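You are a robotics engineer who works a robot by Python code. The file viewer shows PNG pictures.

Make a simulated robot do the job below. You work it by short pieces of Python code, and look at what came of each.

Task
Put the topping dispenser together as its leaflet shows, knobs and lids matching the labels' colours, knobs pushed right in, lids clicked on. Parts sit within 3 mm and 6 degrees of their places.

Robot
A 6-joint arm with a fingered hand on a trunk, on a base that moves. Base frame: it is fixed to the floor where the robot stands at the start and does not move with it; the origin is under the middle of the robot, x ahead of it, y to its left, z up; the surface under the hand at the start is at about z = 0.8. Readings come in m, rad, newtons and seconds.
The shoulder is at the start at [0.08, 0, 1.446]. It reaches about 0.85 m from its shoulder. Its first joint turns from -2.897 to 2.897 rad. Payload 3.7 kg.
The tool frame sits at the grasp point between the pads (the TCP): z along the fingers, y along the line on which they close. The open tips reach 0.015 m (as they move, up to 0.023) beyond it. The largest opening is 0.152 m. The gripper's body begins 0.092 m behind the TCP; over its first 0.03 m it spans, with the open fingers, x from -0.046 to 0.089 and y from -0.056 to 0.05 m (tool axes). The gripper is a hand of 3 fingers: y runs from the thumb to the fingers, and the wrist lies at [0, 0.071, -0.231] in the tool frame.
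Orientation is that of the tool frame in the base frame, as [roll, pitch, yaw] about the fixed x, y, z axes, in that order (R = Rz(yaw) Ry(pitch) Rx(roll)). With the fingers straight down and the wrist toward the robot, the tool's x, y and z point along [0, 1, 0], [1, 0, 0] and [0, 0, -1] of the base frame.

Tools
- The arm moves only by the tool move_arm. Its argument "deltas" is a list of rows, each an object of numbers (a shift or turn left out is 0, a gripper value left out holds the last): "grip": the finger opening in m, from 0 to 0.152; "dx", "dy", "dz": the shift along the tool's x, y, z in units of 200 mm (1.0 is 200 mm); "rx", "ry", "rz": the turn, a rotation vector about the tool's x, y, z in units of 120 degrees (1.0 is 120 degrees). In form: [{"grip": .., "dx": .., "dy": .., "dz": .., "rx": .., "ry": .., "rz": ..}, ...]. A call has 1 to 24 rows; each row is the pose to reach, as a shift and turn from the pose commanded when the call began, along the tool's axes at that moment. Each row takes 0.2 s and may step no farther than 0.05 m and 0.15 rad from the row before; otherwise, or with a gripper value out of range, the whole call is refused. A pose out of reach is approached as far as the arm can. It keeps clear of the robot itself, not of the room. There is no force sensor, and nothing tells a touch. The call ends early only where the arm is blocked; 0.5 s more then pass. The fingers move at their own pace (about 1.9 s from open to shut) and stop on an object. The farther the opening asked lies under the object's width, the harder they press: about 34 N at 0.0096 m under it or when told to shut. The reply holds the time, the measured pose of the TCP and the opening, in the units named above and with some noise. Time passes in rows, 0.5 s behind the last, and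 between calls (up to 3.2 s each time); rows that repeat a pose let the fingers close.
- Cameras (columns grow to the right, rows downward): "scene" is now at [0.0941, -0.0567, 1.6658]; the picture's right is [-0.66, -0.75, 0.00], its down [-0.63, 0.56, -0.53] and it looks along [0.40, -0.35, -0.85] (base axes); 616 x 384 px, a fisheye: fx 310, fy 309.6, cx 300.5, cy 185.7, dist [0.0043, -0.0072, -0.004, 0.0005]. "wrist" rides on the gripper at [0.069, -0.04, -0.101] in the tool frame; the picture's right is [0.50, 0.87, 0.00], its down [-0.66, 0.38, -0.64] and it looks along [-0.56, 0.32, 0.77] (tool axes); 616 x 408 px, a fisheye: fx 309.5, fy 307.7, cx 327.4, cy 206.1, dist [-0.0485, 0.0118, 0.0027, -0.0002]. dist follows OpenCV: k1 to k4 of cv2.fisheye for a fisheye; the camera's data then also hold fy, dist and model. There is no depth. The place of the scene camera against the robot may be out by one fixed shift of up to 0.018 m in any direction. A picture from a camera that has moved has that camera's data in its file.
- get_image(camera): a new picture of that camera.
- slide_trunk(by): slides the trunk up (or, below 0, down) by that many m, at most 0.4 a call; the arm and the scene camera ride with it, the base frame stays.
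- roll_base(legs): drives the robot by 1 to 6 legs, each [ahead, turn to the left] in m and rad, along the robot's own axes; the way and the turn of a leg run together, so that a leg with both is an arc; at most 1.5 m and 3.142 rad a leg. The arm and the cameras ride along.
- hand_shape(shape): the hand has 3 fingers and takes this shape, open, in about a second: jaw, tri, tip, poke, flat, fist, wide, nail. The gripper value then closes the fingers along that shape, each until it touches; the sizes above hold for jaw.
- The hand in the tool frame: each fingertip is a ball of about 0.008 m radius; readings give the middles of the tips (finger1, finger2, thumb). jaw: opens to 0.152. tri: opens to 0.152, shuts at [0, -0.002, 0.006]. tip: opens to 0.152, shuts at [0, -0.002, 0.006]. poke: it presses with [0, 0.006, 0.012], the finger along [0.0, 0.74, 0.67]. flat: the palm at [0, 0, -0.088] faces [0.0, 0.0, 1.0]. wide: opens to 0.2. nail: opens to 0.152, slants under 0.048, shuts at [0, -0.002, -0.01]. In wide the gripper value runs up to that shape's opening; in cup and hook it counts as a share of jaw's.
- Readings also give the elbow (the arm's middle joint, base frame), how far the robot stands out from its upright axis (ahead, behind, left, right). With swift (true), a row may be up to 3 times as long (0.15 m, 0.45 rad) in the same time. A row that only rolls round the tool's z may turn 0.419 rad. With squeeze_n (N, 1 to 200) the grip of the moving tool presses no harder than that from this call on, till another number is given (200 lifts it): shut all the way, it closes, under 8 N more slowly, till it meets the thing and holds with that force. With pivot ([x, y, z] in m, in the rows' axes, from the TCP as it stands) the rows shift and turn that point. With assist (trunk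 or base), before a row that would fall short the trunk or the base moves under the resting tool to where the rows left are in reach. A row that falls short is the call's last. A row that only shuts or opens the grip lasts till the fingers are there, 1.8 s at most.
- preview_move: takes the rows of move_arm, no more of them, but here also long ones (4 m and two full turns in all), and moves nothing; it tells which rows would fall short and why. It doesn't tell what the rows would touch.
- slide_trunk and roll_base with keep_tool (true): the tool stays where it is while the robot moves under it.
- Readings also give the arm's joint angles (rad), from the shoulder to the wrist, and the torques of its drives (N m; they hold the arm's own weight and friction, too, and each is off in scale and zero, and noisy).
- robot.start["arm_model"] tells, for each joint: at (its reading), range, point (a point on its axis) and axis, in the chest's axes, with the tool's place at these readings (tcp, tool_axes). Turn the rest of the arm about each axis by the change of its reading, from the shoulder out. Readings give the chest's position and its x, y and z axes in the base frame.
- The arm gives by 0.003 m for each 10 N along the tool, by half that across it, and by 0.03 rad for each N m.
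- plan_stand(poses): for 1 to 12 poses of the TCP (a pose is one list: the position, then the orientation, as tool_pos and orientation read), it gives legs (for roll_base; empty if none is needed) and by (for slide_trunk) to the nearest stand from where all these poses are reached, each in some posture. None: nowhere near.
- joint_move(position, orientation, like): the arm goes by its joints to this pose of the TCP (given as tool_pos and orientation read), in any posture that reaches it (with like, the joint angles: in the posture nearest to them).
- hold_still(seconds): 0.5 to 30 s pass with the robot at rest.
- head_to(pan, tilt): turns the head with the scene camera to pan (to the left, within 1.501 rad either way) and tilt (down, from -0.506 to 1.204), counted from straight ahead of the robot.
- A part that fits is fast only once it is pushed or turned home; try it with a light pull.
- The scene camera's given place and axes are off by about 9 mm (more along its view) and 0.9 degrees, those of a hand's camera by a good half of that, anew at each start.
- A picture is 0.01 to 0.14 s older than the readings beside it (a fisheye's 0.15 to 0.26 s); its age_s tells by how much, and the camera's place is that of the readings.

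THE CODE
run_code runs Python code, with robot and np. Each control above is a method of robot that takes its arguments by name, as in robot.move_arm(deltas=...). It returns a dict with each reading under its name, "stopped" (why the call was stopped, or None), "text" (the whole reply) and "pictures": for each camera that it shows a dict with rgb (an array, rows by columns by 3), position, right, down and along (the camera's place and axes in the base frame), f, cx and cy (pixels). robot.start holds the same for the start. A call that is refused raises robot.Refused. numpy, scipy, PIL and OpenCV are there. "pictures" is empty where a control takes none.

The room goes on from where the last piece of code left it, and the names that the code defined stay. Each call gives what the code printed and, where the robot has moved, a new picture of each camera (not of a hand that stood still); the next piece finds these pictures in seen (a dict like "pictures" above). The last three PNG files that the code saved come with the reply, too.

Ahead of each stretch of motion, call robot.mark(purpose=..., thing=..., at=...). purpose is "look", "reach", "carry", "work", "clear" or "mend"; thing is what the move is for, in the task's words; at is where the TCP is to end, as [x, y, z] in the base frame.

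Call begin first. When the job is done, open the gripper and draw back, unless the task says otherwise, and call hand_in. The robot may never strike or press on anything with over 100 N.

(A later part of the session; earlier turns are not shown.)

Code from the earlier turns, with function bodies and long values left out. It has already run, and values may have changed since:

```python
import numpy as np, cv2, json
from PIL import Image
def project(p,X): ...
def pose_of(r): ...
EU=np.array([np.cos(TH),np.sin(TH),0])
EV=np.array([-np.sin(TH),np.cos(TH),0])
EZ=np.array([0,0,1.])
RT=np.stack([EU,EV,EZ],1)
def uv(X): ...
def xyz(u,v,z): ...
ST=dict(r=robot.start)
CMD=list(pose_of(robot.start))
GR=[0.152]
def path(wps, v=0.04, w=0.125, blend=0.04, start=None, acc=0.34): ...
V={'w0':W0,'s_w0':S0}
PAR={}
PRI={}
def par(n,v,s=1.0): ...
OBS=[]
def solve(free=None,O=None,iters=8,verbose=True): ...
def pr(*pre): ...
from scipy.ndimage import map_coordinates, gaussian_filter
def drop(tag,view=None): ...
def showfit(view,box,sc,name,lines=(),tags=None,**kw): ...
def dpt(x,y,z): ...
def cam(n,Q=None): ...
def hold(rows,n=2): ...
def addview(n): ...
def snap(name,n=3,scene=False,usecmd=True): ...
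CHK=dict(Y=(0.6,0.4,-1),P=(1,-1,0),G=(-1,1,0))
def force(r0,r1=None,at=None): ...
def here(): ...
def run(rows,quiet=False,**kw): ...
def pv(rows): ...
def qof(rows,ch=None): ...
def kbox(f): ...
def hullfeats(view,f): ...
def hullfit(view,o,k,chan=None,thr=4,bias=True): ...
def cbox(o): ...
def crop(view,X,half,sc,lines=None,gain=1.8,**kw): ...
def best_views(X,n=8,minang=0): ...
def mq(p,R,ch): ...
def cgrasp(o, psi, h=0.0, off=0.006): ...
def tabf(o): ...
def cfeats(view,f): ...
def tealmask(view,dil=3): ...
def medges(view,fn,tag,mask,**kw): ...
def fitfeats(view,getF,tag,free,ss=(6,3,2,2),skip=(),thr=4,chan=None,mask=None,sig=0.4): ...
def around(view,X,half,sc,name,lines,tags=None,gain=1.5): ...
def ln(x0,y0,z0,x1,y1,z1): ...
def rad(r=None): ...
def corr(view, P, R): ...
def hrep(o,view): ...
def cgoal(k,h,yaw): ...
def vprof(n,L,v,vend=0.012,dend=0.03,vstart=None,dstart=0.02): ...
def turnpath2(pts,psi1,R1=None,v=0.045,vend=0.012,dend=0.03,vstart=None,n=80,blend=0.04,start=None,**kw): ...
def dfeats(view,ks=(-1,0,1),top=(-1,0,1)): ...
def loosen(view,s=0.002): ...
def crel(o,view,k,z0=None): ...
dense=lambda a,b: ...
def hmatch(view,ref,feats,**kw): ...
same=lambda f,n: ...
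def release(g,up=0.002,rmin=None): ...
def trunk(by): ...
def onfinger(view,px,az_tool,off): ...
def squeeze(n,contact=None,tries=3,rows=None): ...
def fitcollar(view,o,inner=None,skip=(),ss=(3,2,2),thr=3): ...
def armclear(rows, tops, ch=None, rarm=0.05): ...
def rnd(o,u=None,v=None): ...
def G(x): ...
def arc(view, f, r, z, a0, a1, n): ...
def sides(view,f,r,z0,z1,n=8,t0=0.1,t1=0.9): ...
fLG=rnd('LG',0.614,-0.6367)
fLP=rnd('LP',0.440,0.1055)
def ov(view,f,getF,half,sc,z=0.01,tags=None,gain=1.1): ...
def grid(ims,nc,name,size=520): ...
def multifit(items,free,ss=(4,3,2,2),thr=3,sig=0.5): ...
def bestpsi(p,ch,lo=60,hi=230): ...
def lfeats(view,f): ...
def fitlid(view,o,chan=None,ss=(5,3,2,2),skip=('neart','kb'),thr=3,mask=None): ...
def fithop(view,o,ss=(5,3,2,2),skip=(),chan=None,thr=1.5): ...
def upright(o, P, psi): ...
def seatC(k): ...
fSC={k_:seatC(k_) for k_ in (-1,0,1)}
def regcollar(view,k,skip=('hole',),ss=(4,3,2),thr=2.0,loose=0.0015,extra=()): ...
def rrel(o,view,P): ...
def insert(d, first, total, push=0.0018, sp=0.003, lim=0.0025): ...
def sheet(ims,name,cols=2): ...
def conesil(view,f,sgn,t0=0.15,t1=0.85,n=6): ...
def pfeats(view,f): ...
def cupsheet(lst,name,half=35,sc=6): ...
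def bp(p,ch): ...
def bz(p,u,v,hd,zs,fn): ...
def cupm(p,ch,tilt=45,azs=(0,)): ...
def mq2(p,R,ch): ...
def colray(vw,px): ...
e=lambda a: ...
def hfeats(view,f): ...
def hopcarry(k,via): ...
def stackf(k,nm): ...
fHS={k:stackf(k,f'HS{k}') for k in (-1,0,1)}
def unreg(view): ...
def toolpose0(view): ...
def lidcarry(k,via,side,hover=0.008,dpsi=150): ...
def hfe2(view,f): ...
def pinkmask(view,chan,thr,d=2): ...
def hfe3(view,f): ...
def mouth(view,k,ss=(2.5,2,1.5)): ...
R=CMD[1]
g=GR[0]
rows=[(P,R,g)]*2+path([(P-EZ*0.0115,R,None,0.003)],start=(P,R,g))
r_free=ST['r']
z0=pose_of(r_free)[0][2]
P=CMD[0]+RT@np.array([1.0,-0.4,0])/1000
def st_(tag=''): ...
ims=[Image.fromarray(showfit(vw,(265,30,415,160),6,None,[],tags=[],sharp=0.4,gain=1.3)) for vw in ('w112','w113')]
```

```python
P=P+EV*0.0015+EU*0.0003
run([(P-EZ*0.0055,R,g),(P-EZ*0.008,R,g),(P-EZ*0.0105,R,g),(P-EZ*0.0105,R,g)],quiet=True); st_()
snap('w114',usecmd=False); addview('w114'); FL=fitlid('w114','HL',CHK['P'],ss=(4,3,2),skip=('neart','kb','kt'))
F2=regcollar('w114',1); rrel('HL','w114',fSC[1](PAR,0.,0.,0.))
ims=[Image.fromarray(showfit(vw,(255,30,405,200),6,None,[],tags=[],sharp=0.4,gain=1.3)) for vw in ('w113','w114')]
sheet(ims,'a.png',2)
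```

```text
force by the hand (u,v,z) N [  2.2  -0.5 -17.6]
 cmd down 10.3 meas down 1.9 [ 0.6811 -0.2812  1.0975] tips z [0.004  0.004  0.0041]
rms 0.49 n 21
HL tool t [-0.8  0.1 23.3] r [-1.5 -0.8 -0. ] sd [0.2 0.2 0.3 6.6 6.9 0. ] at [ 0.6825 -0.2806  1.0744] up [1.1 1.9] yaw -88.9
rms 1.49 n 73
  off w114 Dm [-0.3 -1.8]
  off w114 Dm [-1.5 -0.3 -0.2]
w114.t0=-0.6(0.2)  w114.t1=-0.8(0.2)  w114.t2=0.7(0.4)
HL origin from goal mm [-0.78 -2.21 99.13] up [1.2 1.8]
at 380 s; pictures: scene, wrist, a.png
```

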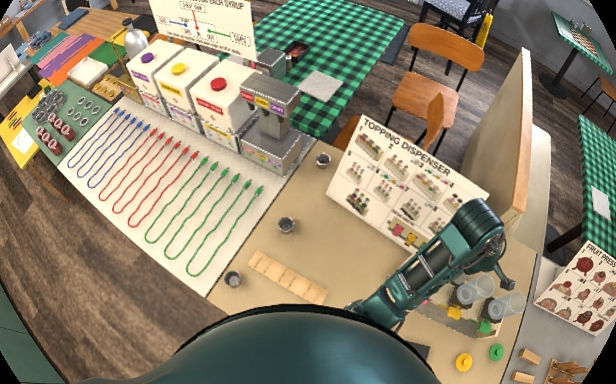

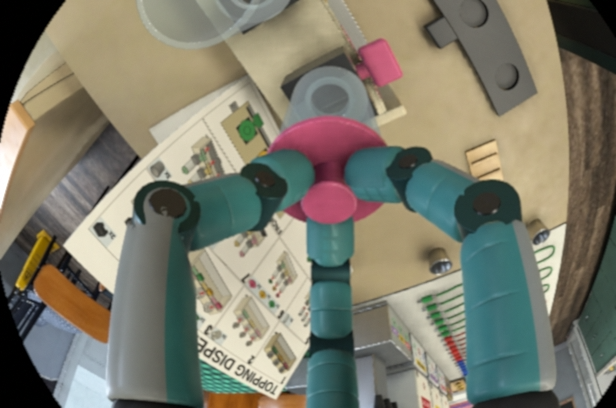

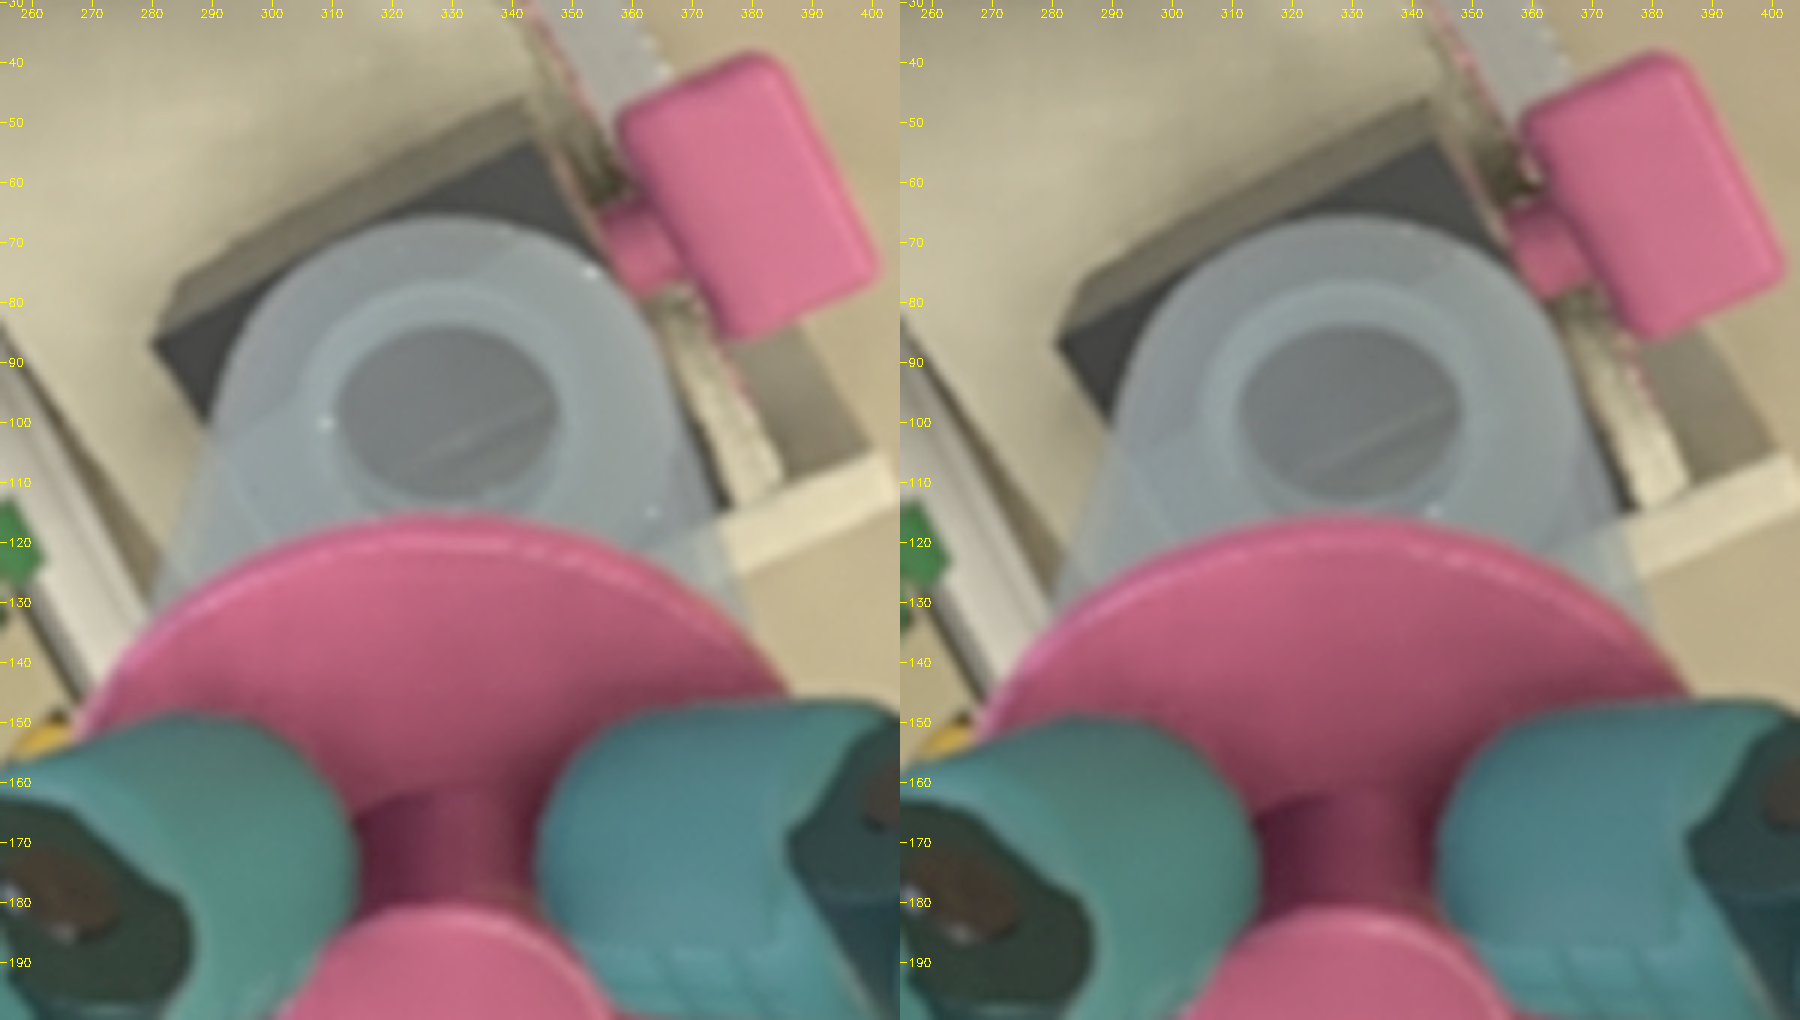

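```python
run([(P-EZ*0.005,R,g),(P-EZ*0.001,R,g),(P+EZ*0.0025,R,g),(P+EZ*0.0025,R,g)],quiet=True); st_()
snap('w115',usecmd=False); addview('w115'); FL=fitlid('w115','HL',CHK['P'],ss=(4,3,2),skip=('neart','kb','kt'))
F2=regcollar('w115',1); rrel('HL','w115',fSC[1](PAR,0.,0.,0.))
ims=[Image.fromarray(showfit(vw,(255,30,405,200),6,None,[],tags=[],sharp=0.4,gain=1.3)) for vw in ('w114','w115')]
sheet(ims,'a.png',2)
```

```text
force by the hand (u,v,z) N [ 0.7 -0.6 -2. ]
 cmd down -2.7 meas down -2.0 [ 0.6827 -0.2791  1.1014] tips z [0.004  0.004  0.0038]
rms 0.87 n 22
HL tool t [-1.2  0.1 23.4] r [-0.1  0.6 -0. ] sd [0.3 0.2 0.4 6.5 7.9 0. ] at [ 0.6839 -0.2773  1.0783] up [ 0.2 -0.4] yaw -88.7
rms 1.62 n 77
  off w115 Dm [ 0.6 -1.1  0.3 -2.   1.4  1.3]
  off w115 Dm [-0.2 -1.5 -1.7 -1.6]
w115.t0=-1.2(0.2)  w115.t1=-1.5(0.2)  w115.t2=2.4(0.4)
HL origin from goal mm [  0.33   0.26 104.69] up [ 0.2 -0.4]
at 381 s; pictures: scene, wrist, a.png
```

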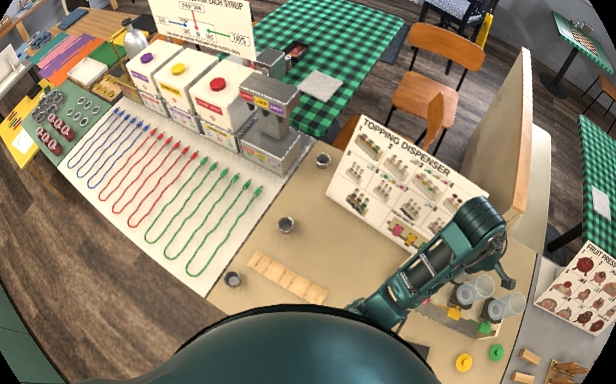

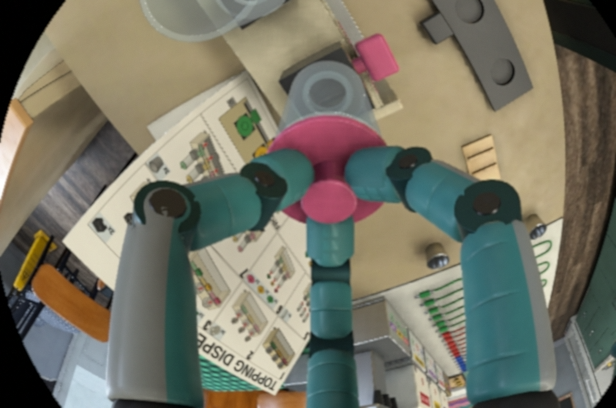

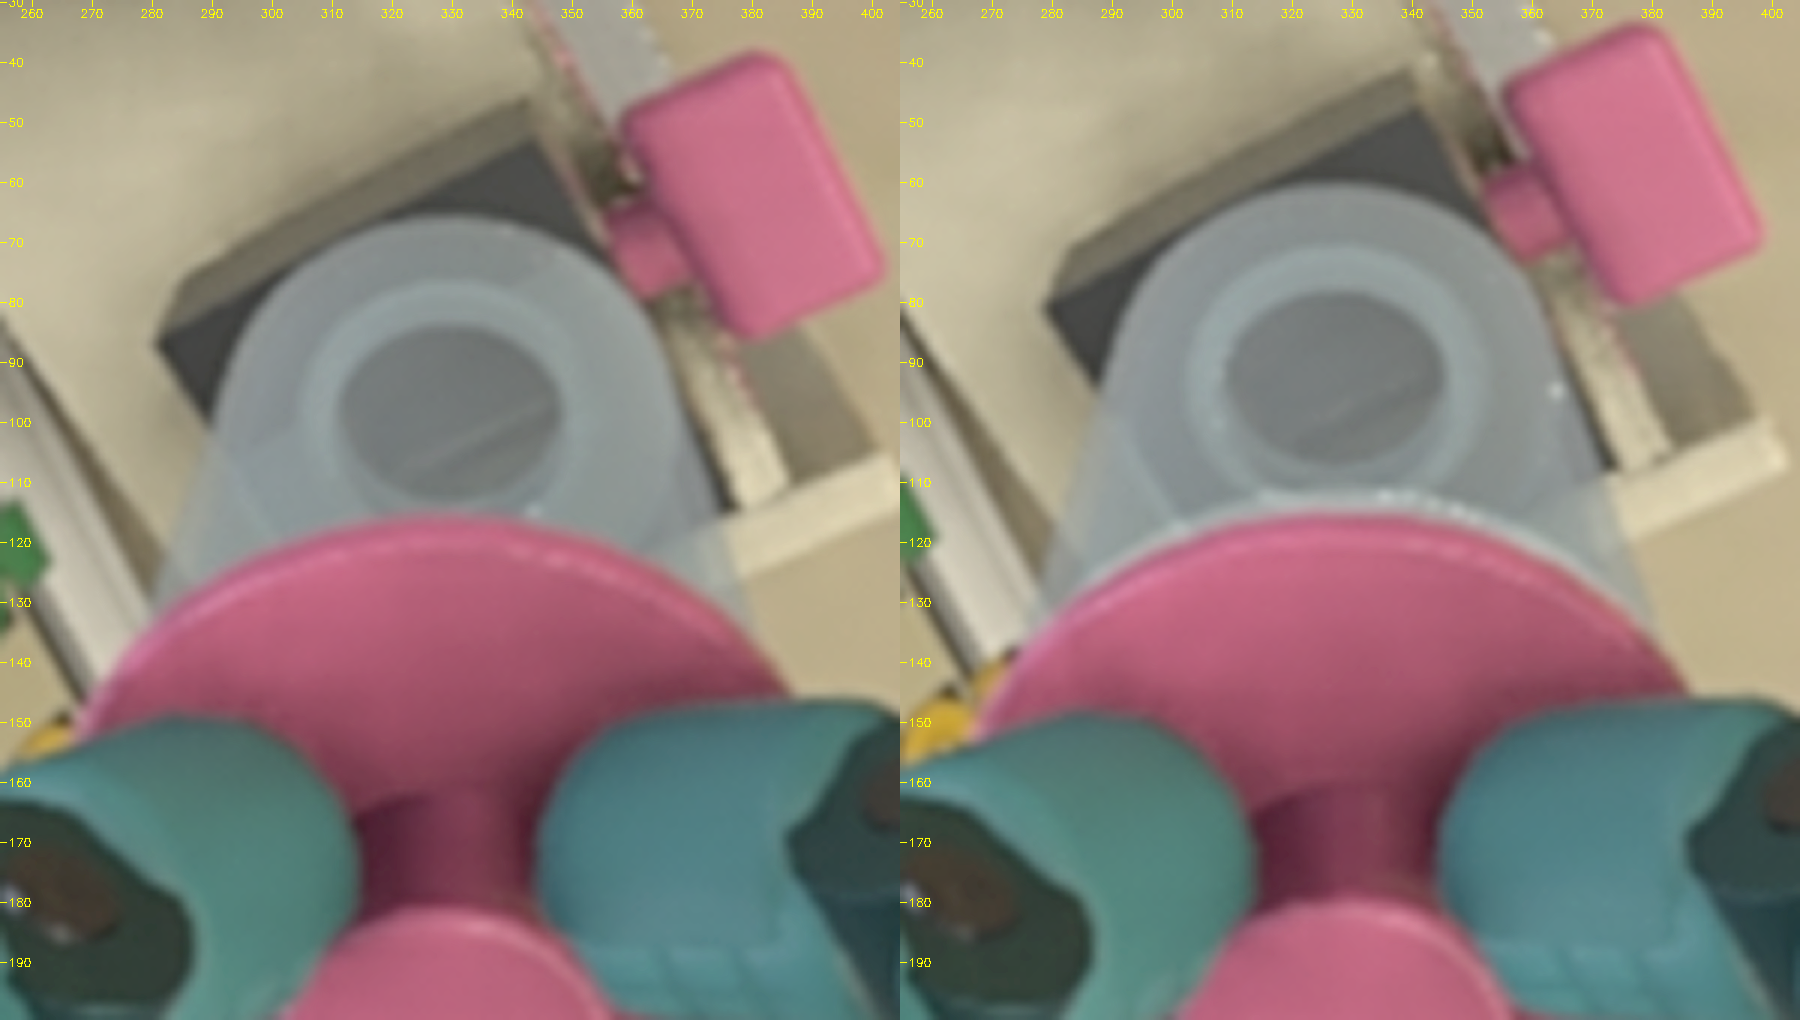

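```python
def band(view,f,rm,z,a0,a1,n,tag,hw=0.00125,search=3.5,mask=None,sig=0.4,thr=3):
    # centre of a ring-shaped band: both of its edges at once
    fn=arc(view,f,rm,z,a0,a1,n); fo=arc(view,f,PAR[rm]+hw,z,a0,a1,n); C=cam(view); q=project(C,fn(PAR)); qo=project(C,fo(PAR))
    t=np.gradient(q,axis=0); t/=np.linalg.norm(t,axis=1,keepdims=True); nn=np.stack([-t[:,1],t[:,0]],1); w=np.abs(((qo-q)*nn).sum(1))
    img=V[view]['rgb'].astype(float); s=np.arange(-12,12.01,0.1); prof=0
    for dt in (-2,-1,0,1,2):
        X=q[:,None,:]+s[None,:,None]*nn[:,None,:]+dt*t[:,None,:]
        prof=prof+np.stack([map_coordinates(img[...,c],[X[...,1],X[...,0]],order=3,mode='nearest') for c in range(3)],-1)/5
    g=np.linalg.norm(prof[:,10:]-prof[:,:-10],axis=2); s=s[5:-5]; ds=np.arange(-search,search+.01,0.1); px=[]; idx=[]
    for i in range(n):
        if not(4<q[i,0]<611 and 4<q[i,1]<403) or (mask is not None and mask[int(q[i,1]),int(q[i,0])]): continue
        sc=np.sqrt(np.interp(ds-w[i],s,g[i])*np.interp(ds+w[i],s,g[i])); j=sc.argmax()
        if 1<j<len(ds)-2 and sc[j]>thr: idx.append(i); px.append(q[i]+ds[j]*nn[i])
    if len(idx)<2: return fn
    idx=np.array(idx); OBS.append(dict(view=view,fn=lambda Q:fn(Q)[idx],px=np.array(px),n=nn[idx],sig=sig*max(1,np.sqrt(len(idx)/8)),tag=tag)); return fn
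par('Hp.rm',0.0261,0.001)
VW=['w102','w105','w106','w107','w108','w111','w112','w115']
sv={k:PAR[k] for k in PAR if k.split('.')[0] in VW}
for vw in VW:
    for i in range(3): PAR[f'{vw}.t{i}']=0; PRI[f'{vw}.t{i}']=(0,0.0005); PAR[f'{vw}.r{i}']=0
for n_,v_ in zip('xyzab',(0,0,-0.0105,0,0)): PAR['HS0.'+n_]=v_
for it in range(3):
    L_={}
    for vw in VW:
        drop('rim0',vw); L_[vw]=band(vw,fHS[0],'Hp.rm','Hp.z1',0,352,45,'rim0',mask=tealmask(vw,3),search=4 if it==0 else 2.5)
    solve(lambda n:n in('HS0.x','HS0.y','HS0.z','Hp.rm') or n.split('.')[0] in VW,[o for o in OBS if o['tag']=='rim0'],verbose=it==2)
pr('HS0.'); pr('Hp.'); print('rim z',fHS[0](PAR,0.,0.,PAR['Hp.z1'])@RT)
sheet([Image.fromarray(around(vw,fHS[0](PAR,0.,0.,0.112),75,4,None,[L_[vw]],tags=['rim0'],gain=1.2)) for vw in ('w102','w107','w108','w115')],'a.png',2)
```

```text
rms 1.61 n 139
  off w106 rim0 [ 1.5  0.5 -0.5 -1.4 -2.6  2. ]
HS0.x=0.4(0.2)  HS0.y=0.2(0.3)  HS0.z=-7.7(0.7)  HS0.a=0.0(4.2)  HS0.b=0.0(9.6)
Hp.R=27.3(0.1)  Hp.z0=11.4(0.5)  Hp.z1=112.0(0.3)  Hp.sr=17.8(0.0)  Hp.br=14.0(0.2)  Hp.bz=15.2(0.8)  Hp.rm=25.7(0.1)
rim z [ 0.68189674 -0.38392342  1.08022016]
at 381 s; pictures: a.png
```

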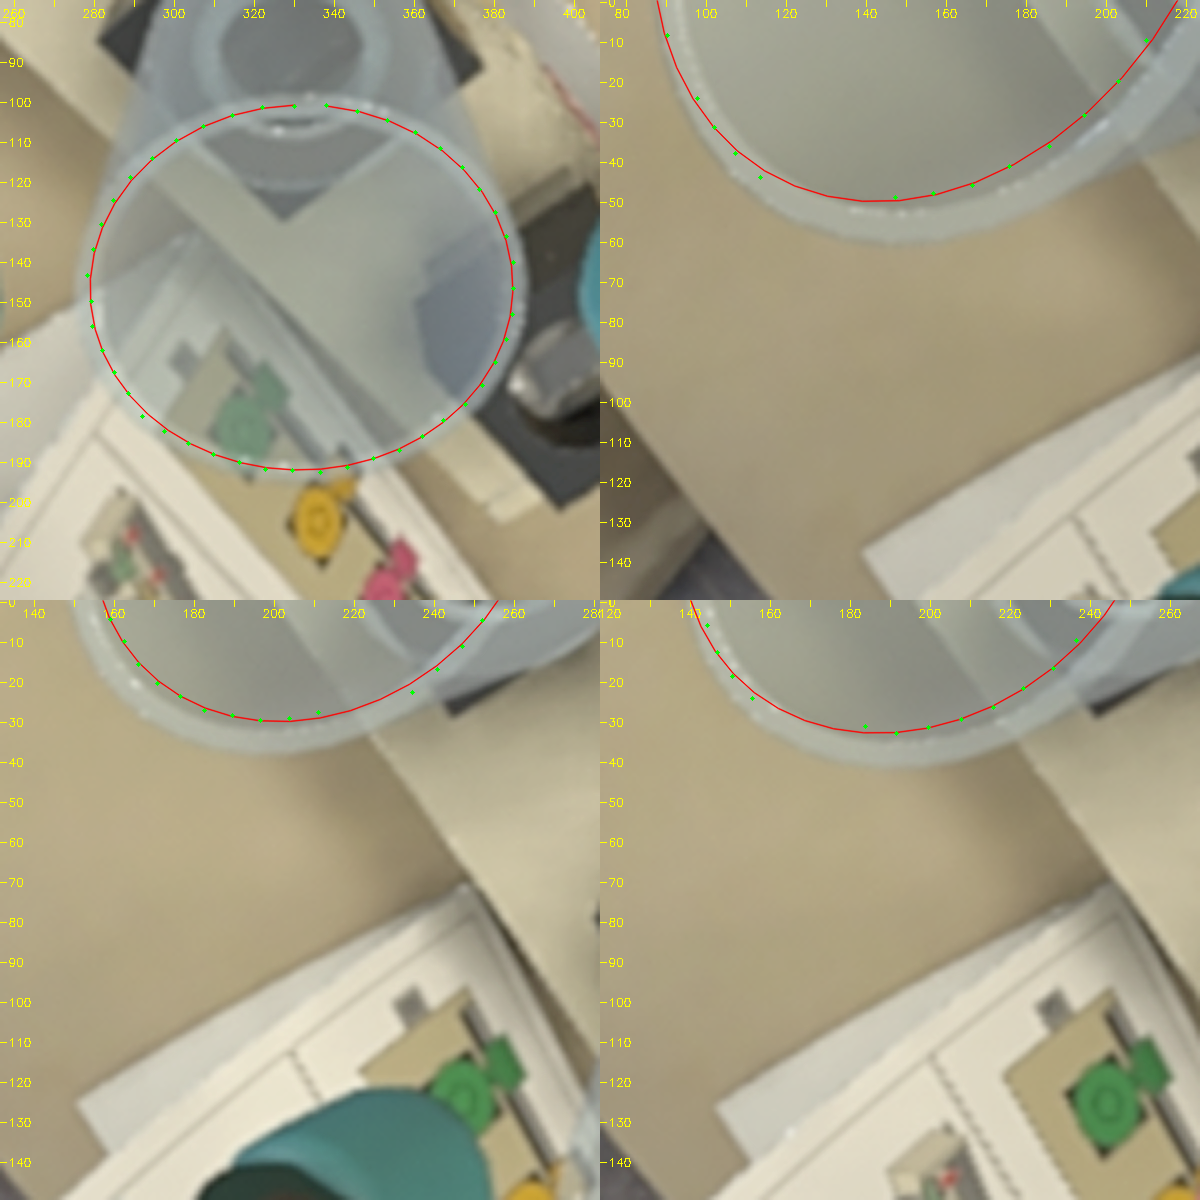

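```python
for vw in VW:
    for i in range(3): PAR[f'{vw}.t{i}']=0; PAR[f'{vw}.r{i}']=0
for n_,v_ in zip('xyzab',(0.001,0.002,-0.011,0,0)): PAR['HS0.'+n_]=v_
PAR['Hp.rm']=0.0259
for it in range(4):
    L_={}
    for vw in VW:
        drop('rim0',vw); L_[vw]=band(vw,fHS[0],'Hp.rm','Hp.z1',0,352,45,'rim0',hw=0.0014,mask=tealmask(vw,3),search=6 if it==0 else 2.5,thr=5)
    solve(lambda n:n in('HS0.x','HS0.y','HS0.z','Hp.rm') or n.split('.')[0] in VW,[o for o in OBS if o['tag']=='rim0'],verbose=it==3)
pr('HS0.'); pr('Hp.'); print('rim z',fHS[0](PAR,0.,0.,PAR['Hp.z1'])@RT)
for vw in VW: pr(vw+'.')
sheet([Image.fromarray(around(vw,fHS[0](PAR,0.,0.,0.112),75,4,None,[L_[vw]],tags=['rim0'],gain=1.2)) for vw in ('w102','w107','w108','w115')],'a.png',2)
```

```text
rms 0.56 n 159
HS0.x=1.9(0.2)  HS0.y=-0.8(0.3)  HS0.z=-10.3(0.7)  HS0.a=0.0(4.2)  HS0.b=0.0(9.6)
Hp.R=27.3(0.1)  Hp.z0=11.4(0.5)  Hp.z1=112.0(0.3)  Hp.sr=17.8(0.0)  Hp.br=14.0(0.2)  Hp.bz=15.2(0.8)  Hp.rm=26.4(0.1)
rim z [ 0.6828517  -0.38243389  1.07763934]
w102.t0=-0.7(0.3)  w102.r0=-0.1(1.5)  w102.t1=-0.1(0.4)  w102.r1=0.4(1.5)  w102.t2=-1.2(0.4)  w102.r2=0.0(1.5)
w105.t0=-0.5(0.3)  w105.r0=-0.3(1.5)  w105.t1=-0.3(0.2)  w105.r1=0.0(1.5)  w105.t2=0.1(0.4)  w105.r2=-0.4(1.5)
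w106.t0=0.1(0.3)  w106.r0=-0.3(1.5)  w106.t1=-0.0(0.2)  w106.r1=-0.0(1.5)  w106.t2=0.2(0.4)  w106.r2=0.1(1.5)
w107.t0=0.6(0.3)  w107.r0=-0.8(1.4)  w107.t1=-0.1(0.2)  w107.r1=0.1(1.5)  w107.t2=0.7(0.4)  w107.r2=0.6(1.5)
w108.t0=-1.1(0.3)  w108.r0=0.9(1.5)  w108.t1=0.8(0.2)  w108.r1=0.3(1.5)  w108.t2=-0.7(0.4)  w108.r2=-1.2(1.5)
w111.t0=1.9(0.3)  w111.r0=-0.5(1.5)  w111.t1=-0.0(0.2)  w111.r1=-0.5(1.5)  w111.t2=0.6(0.5)  w111.r2=1.7(1.5)
w112.t0=-0.0(0.3)  w112.r0=-0.2(1.5)  w112.t1=-0.1(0.2)  w112.r1=-0.0(1.5)  w112.t2=0.1(0.4)  w112.r2=0.0(1.5)
w115.t0=-0.3(0.3)  w115.r0=-0.2(1.5)  w115.t1=-0.2(0.2)  w115.r1=0.0(1.5)  w115.t2=0.1(0.4)  w115.r2=-0.2(1.5)
at 381 s; pictures: a.png
```

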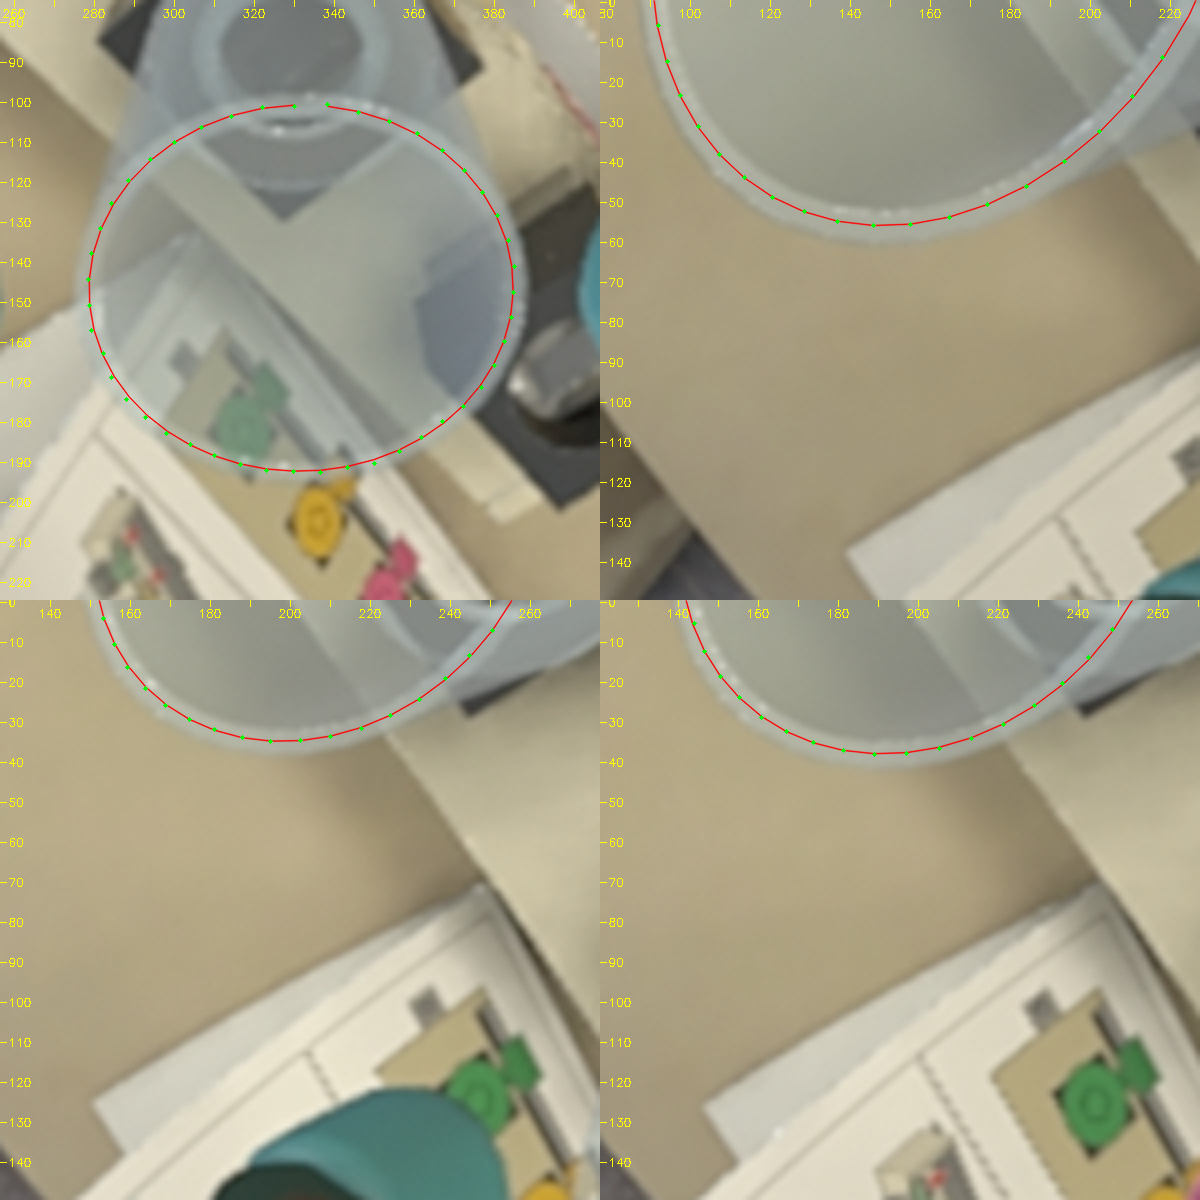

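```python
ZH=1.0776; PAR['Hp.R']=0.0276
for n_,v_ in zip('xyzab',(0.0015,-0.0005,-0.0104,0,0)): PAR['HS1.'+n_]=v_
PAR['HS0.z']=-0.0104
VW2=['w102','w105','w106','w107','w108','w111','w112','w113','w114','w115']
for vw in ('w113','w114'):
    for i in range(3): PAR[f'{vw}.t{i}']=0; PRI[f'{vw}.t{i}']=(0,0.0005); PAR[f'{vw}.r{i}']=0
for it in range(3):
    L1_={}
    for vw in VW2:
        drop('rim0',vw); drop('rim1',vw); mk=tealmask(vw,3)
        band(vw,fHS[0],'Hp.rm','Hp.z1',0,352,45,'rim0',hw=0.0013,mask=mk,search=4 if it==0 else 2.5,thr=5)
        if vw=='w108': L1_[vw]=band(vw,fHS[1],'Hp.rm','Hp.z1',0,352,45,'rim1',hw=0.0013,mask=mk,search=4 if it==0 else 2.5,thr=5)
        if vw=='w111': L1_[vw]=band(vw,fHS[1],'Hp.rm','Hp.z1',-30,30,9,'rim1',hw=0.0013,mask=mk,search=2.5,thr=5)
        if vw=='w115':
            L1_[vw]=arc(vw,fHS[1],'Hp.R','Hp.z1',-40,40,11); medges(vw,L1_[vw],'rim1',mk,search=1.8,thr=3,chan=(1,1,1))
    solve(lambda n:n in('HS0.x','HS0.y','HS1.x','HS1.y') or n.split('.')[0] in VW2,[o for o in OBS if o['tag'] in('rim0','rim1')],verbose=it==2)
M1=fHS[1](PAR,0.,0.,0.112); print('pink mouth',M1@RT,'yellow',fHS[0](PAR,0.,0.,0.112)@RT)
for vw in ('w111','w112','w113','w114','w115'): print(vw,end=' '); rrel('HL',vw,M1)
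sheet([Image.fromarray(around(vw,M1,75,4,None,[L1_[vw]],tags=['rim1'],gain=1.2)) for vw in ('w108','w111','w115')],'a.png',2)
print(best_views(fLG(PAR,0.,0.,0.005),60)); 
```

```text
rms 0.66 n 256
  off w111 rim0 [ 5.4  5.4 -0.5 -0.2 -0.1  0. ]
pink mouth [ 0.68283845 -0.27760393  1.0776    ] yellow [ 0.6831093  -0.38231876  1.0776    ]
w111 HL origin from goal mm [ 2.56 -1.25  9.3 ] up [ 0.2 -0.4]
w112 HL origin from goal mm [-1.46 -0.66 -2.01] up [ 0.2 -0.4]
w113 HL origin from goal mm [-0.46 -2.85 -2.9 ] up [-0.1  0.1]
w114 HL origin from goal mm [ 0.03 -2.26 -3.24] up [-0.3  0.4]
w115 HL origin from goal mm [1.03 0.19 0.99] up [ 0.2 -0.4]
[(0.159, 'w88', [92.0, 67.0], 159, 47), (0.255, 'w89', [184.0, 25.0], 159, 65), (0.324, 'w28', [408.0, 356.0], 146, 19), (0.324, 'w29', [408.0, 356.0], 146, 19), (0.325, 'w27', [407.0, 356.0], 145, 20), (0.33, 'w60', [263.0, 200.0], 136, 30), (0.336, 'w30', [403.0, 329.0], 145, 25), (0.338, 'w26', [400.0, 331.0], 147, 25), (0.935, 'w0', [137.0, 360.0], 101, 13)]
at 381 s; pictures: a.png
```

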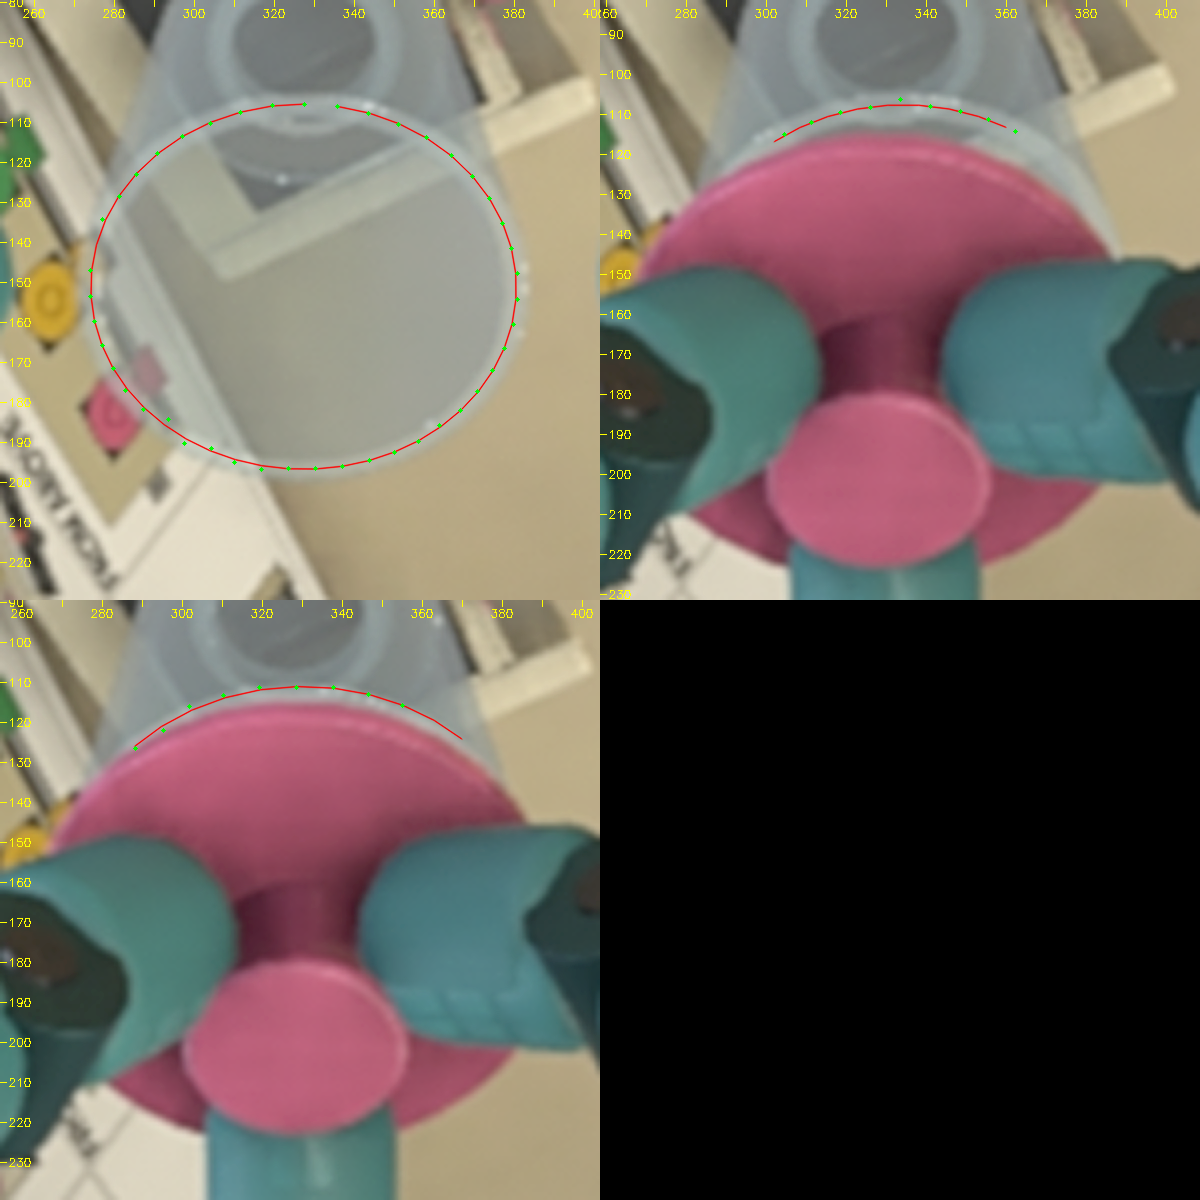

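```python
print(sorted(best_views(fLP(PAR,0.,0.,0.005),80),key=lambda x:x[4])[:12])
ims=[]
for vw,f_ in (('w28',fLG),('w27',fLG),('w60',fLG),('w69',fLP),('w5',fLP),('w70',fLP)):
    addview(vw); L_=[arc(vw,f_,'L.R','L.z1',0,360,40),arc(vw,f_,'L.R','L.z0',-90,90,20),arc(vw,f_,'L.pr',0.,-90,90,20)]
    a=around(vw,f_(PAR,0.,0.,0.008),36,7,None,[],tags=[],gain=1.3); ims.append(Image.fromarray(a))
sheet(ims,'a.png',3)
```

```text
[(0.81, 'w87', [525.0, 383.0], -55, 8), (0.723, 'w88', [517.0, 380.0], -84, 9), (0.817, 'w86', [519.0, 369.0], -55, 11), (0.726, 'w91', [454.0, 366.0], -58, 16), (0.726, 'w92', [453.0, 368.0], -58, 16), (0.734, 'w90', [452.0, 354.0], -58, 18), (0.749, 'w89', [504.0, 337.0], -84, 18), (0.707, 'w52', [522.0, 318.0], -84, 19), (0.713, 'w53', [516.0, 321.0], -83, 19), (0.715, 'w54', [522.0, 318.0], -82, 19), (0.721, 'w55', [537.0, 312.0], -79, 19), (0.343, 'w69', [376.0, 360.0], -36, 20)]
at 381 s; pictures: a.png
```

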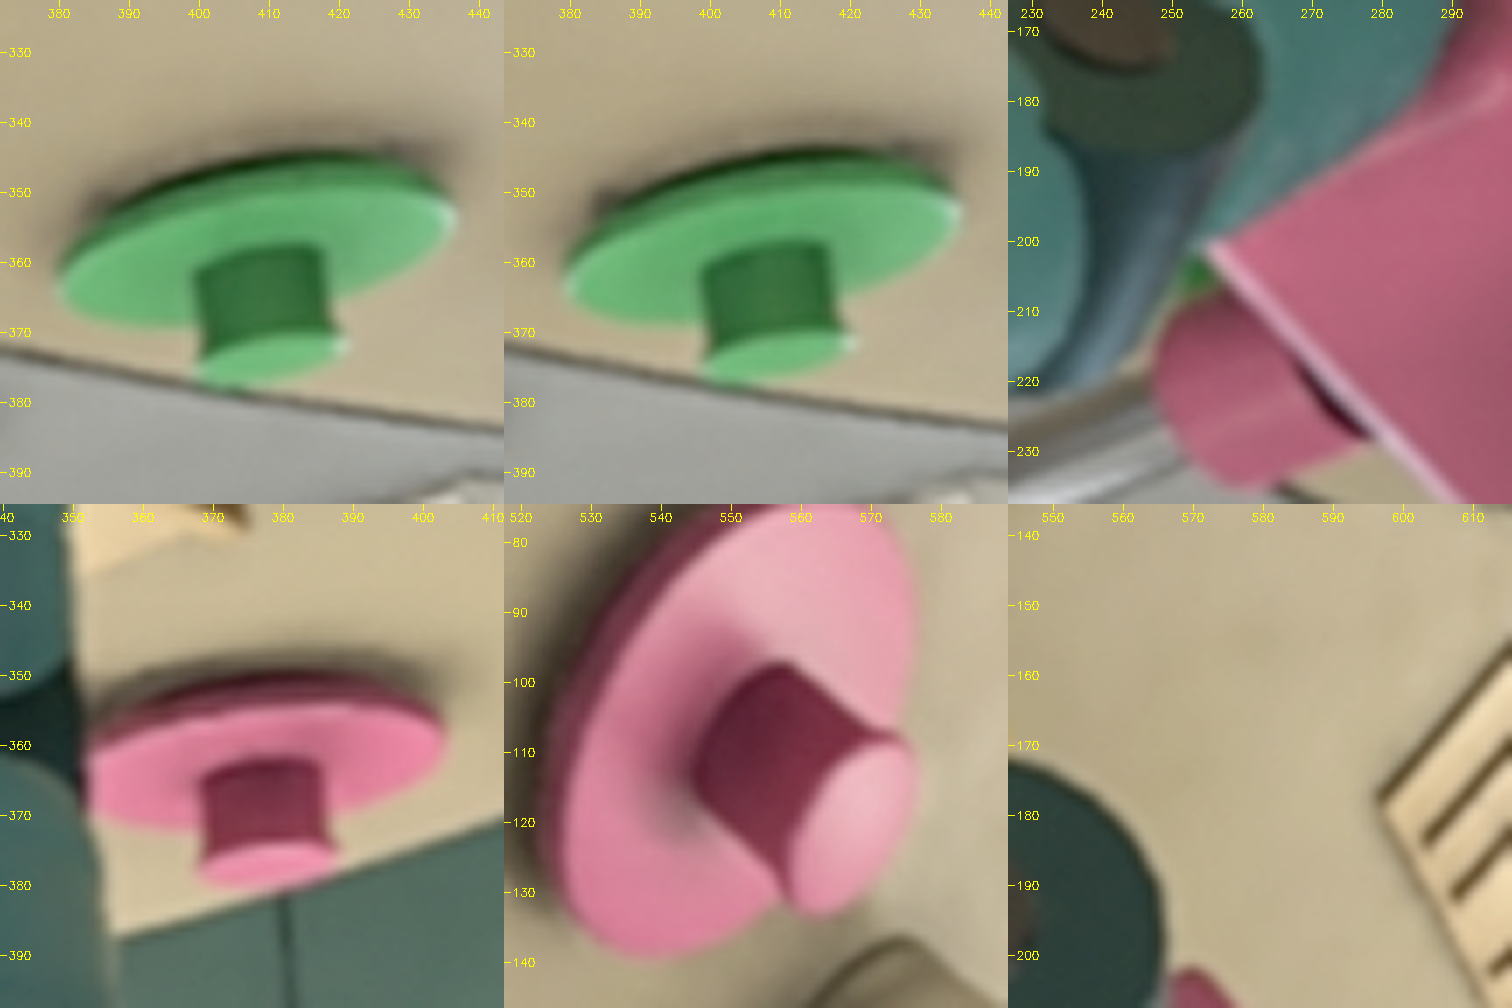

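```python
zhome=1.0976   # TCP height with the lid's disc on the rim
Pc_=xyz(0.6816,-0.2791,zhome)
robot.mark(purpose='work',thing='pink lid',at=[float(x) for x in Pc_])
rows=path([(Pc_+EZ*0.013,R,None,0.006)]); rows+=path([(Pc_+EZ*0.0022,R,None,0.004)],start=rows[-1]); run(hold(rows,2)); r_free=ST['r']; z0=zhome
def lidpos(vw,k,ref,col):
    snap(vw,usecmd=False); addview(vw); fitlid(vw,'HL',CHK[col],ss=(3,2,2),skip=('neart','kb','kt'))
    for it in range(2):
        drop('rim0',vw); band(vw,fHS[ref],'Hp.rm','Hp.z1',0,352,45,'rim0',hw=0.0013,mask=tealmask(vw,3),search=4 if it==0 else 2.5,thr=5)
        solve(lambda n:n.split('.')[0]==vw,[o for o in OBS if o['tag']=='rim0' and o['view']==vw],verbose=it==1)
    d=rrel('HL',vw,fHS[k](PAR,0.,0.,0.112))
    around(vw,fHS[k](PAR,0.,0.,0.10),80,6,'a.png',list(hfe2(vw,fHS[k]).values()),tags=[],gain=1.2); return d
d=lidpos('w116',1,0,'P')
```

```text
t 384.4 uvz [ 0.6824 -0.2798  1.0999] psi 120.9 zdir [-0.002 -0.004 -1.   ] w 0.0239 stopped None
   meas-cmd mm [ 0.8 -0.7  0.1] deg [-0.25  0.12  0.12] q [0.831, 0.274, 0.0, 2.147, -0.4, -1.803, -2.733] tq [0.36, 9.76, -0.35, 3.82, -0.26, 0.49, -0.14] chest z 1.4762
   tips [[0.0136, 0.0082, 0.004], [-0.0136, 0.0074, 0.004], [0.0009, -0.0164, 0.0038]]
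rms 0.55 n 22
HL tool t [-1.1  0.1 23.4] r [-0.1  0.7 -0. ] sd [0.2 0.2 0.3 6.4 7.2 0. ] at [ 0.6827 -0.2786  1.0766] up [ 0.3 -0.4] yaw -88.8
rms 0.28 n 17
HL origin from goal mm [-0.29 -0.57 -0.96] up [ 0.3 -0.4]
at 384 s; pictures: scene, wrist, a.png
```

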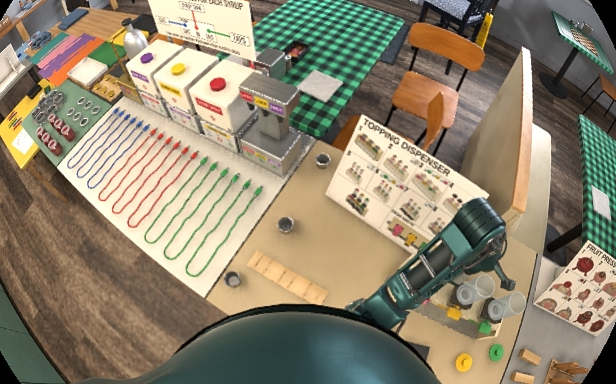

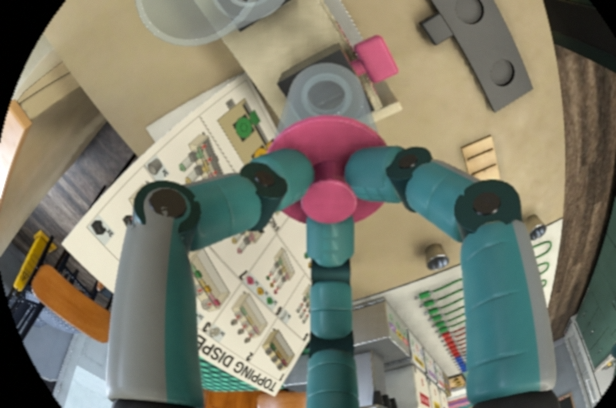

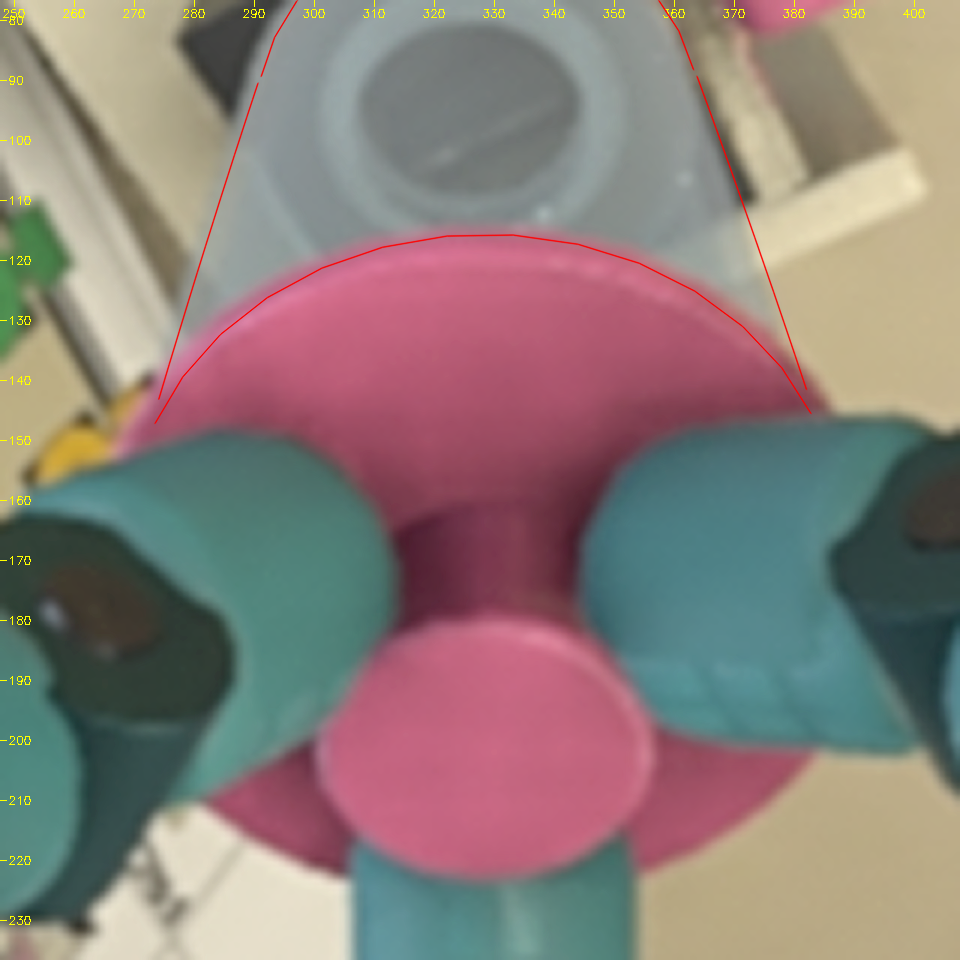

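```python
def pr_(dn,dv): return (Pc_-EZ*dn/1000+EV*dv/1000+EU*0.0001,R,g)
run([pr_(-0.5,0.8),pr_(1.5,1.3),pr_(4,2.0),pr_(4,2.0)],quiet=True); st_('a')
d=lidpos('w117',1,0,'P'); A_=Image.open('a.png').copy()
run([pr_(7,2.6),pr_(10,3.1),pr_(12,3.4),pr_(12,3.4)],quiet=True); st_('b')
d=lidpos('w118',1,0,'P'); sheet([A_,Image.open('a.png').copy()],'a.png',2)
```

```text
force by the hand (u,v,z) N [-0.4  0.3 -0.9]
a cmd down 4.0 meas down 3.4 [ 0.6819 -0.2772  1.0942] tips z [0.004  0.004  0.0038]
rms 0.44 n 22
HL tool t [-1.2  0.1 23.4] r [-0.1  0.8 -0. ] sd [0.2 0.2 0.3 6.3 7.2 0. ] at [ 0.6833 -0.2759  1.0702] up [ 0.2 -0.6] yaw -88.8
rms 0.38 n 17
HL origin from goal mm [ 0.28  1.34 -7.27] up [ 0.2 -0.5]
force by the hand (u,v,z) N [ -0.2   0.6 -15. ]
b cmd down 12.0 meas down 5.8 [ 0.6821 -0.2763  1.0918] tips z [0.004 0.004 0.005]
rms 0.85 n 22
HL tool t [-1.1  0.2 23.2] r [-0.3  1.   0. ] sd [0.3 0.2 0.4 6.6 7.6 0. ] at [ 0.6834 -0.2752  1.0688] up [-0.1 -0.4] yaw -88.8
rms 0.28 n 17
HL origin from goal mm [ 0.41  1.56 -8.57] up [-0.1 -0.4]
at 387 s; pictures: scene, wrist, a.png
```

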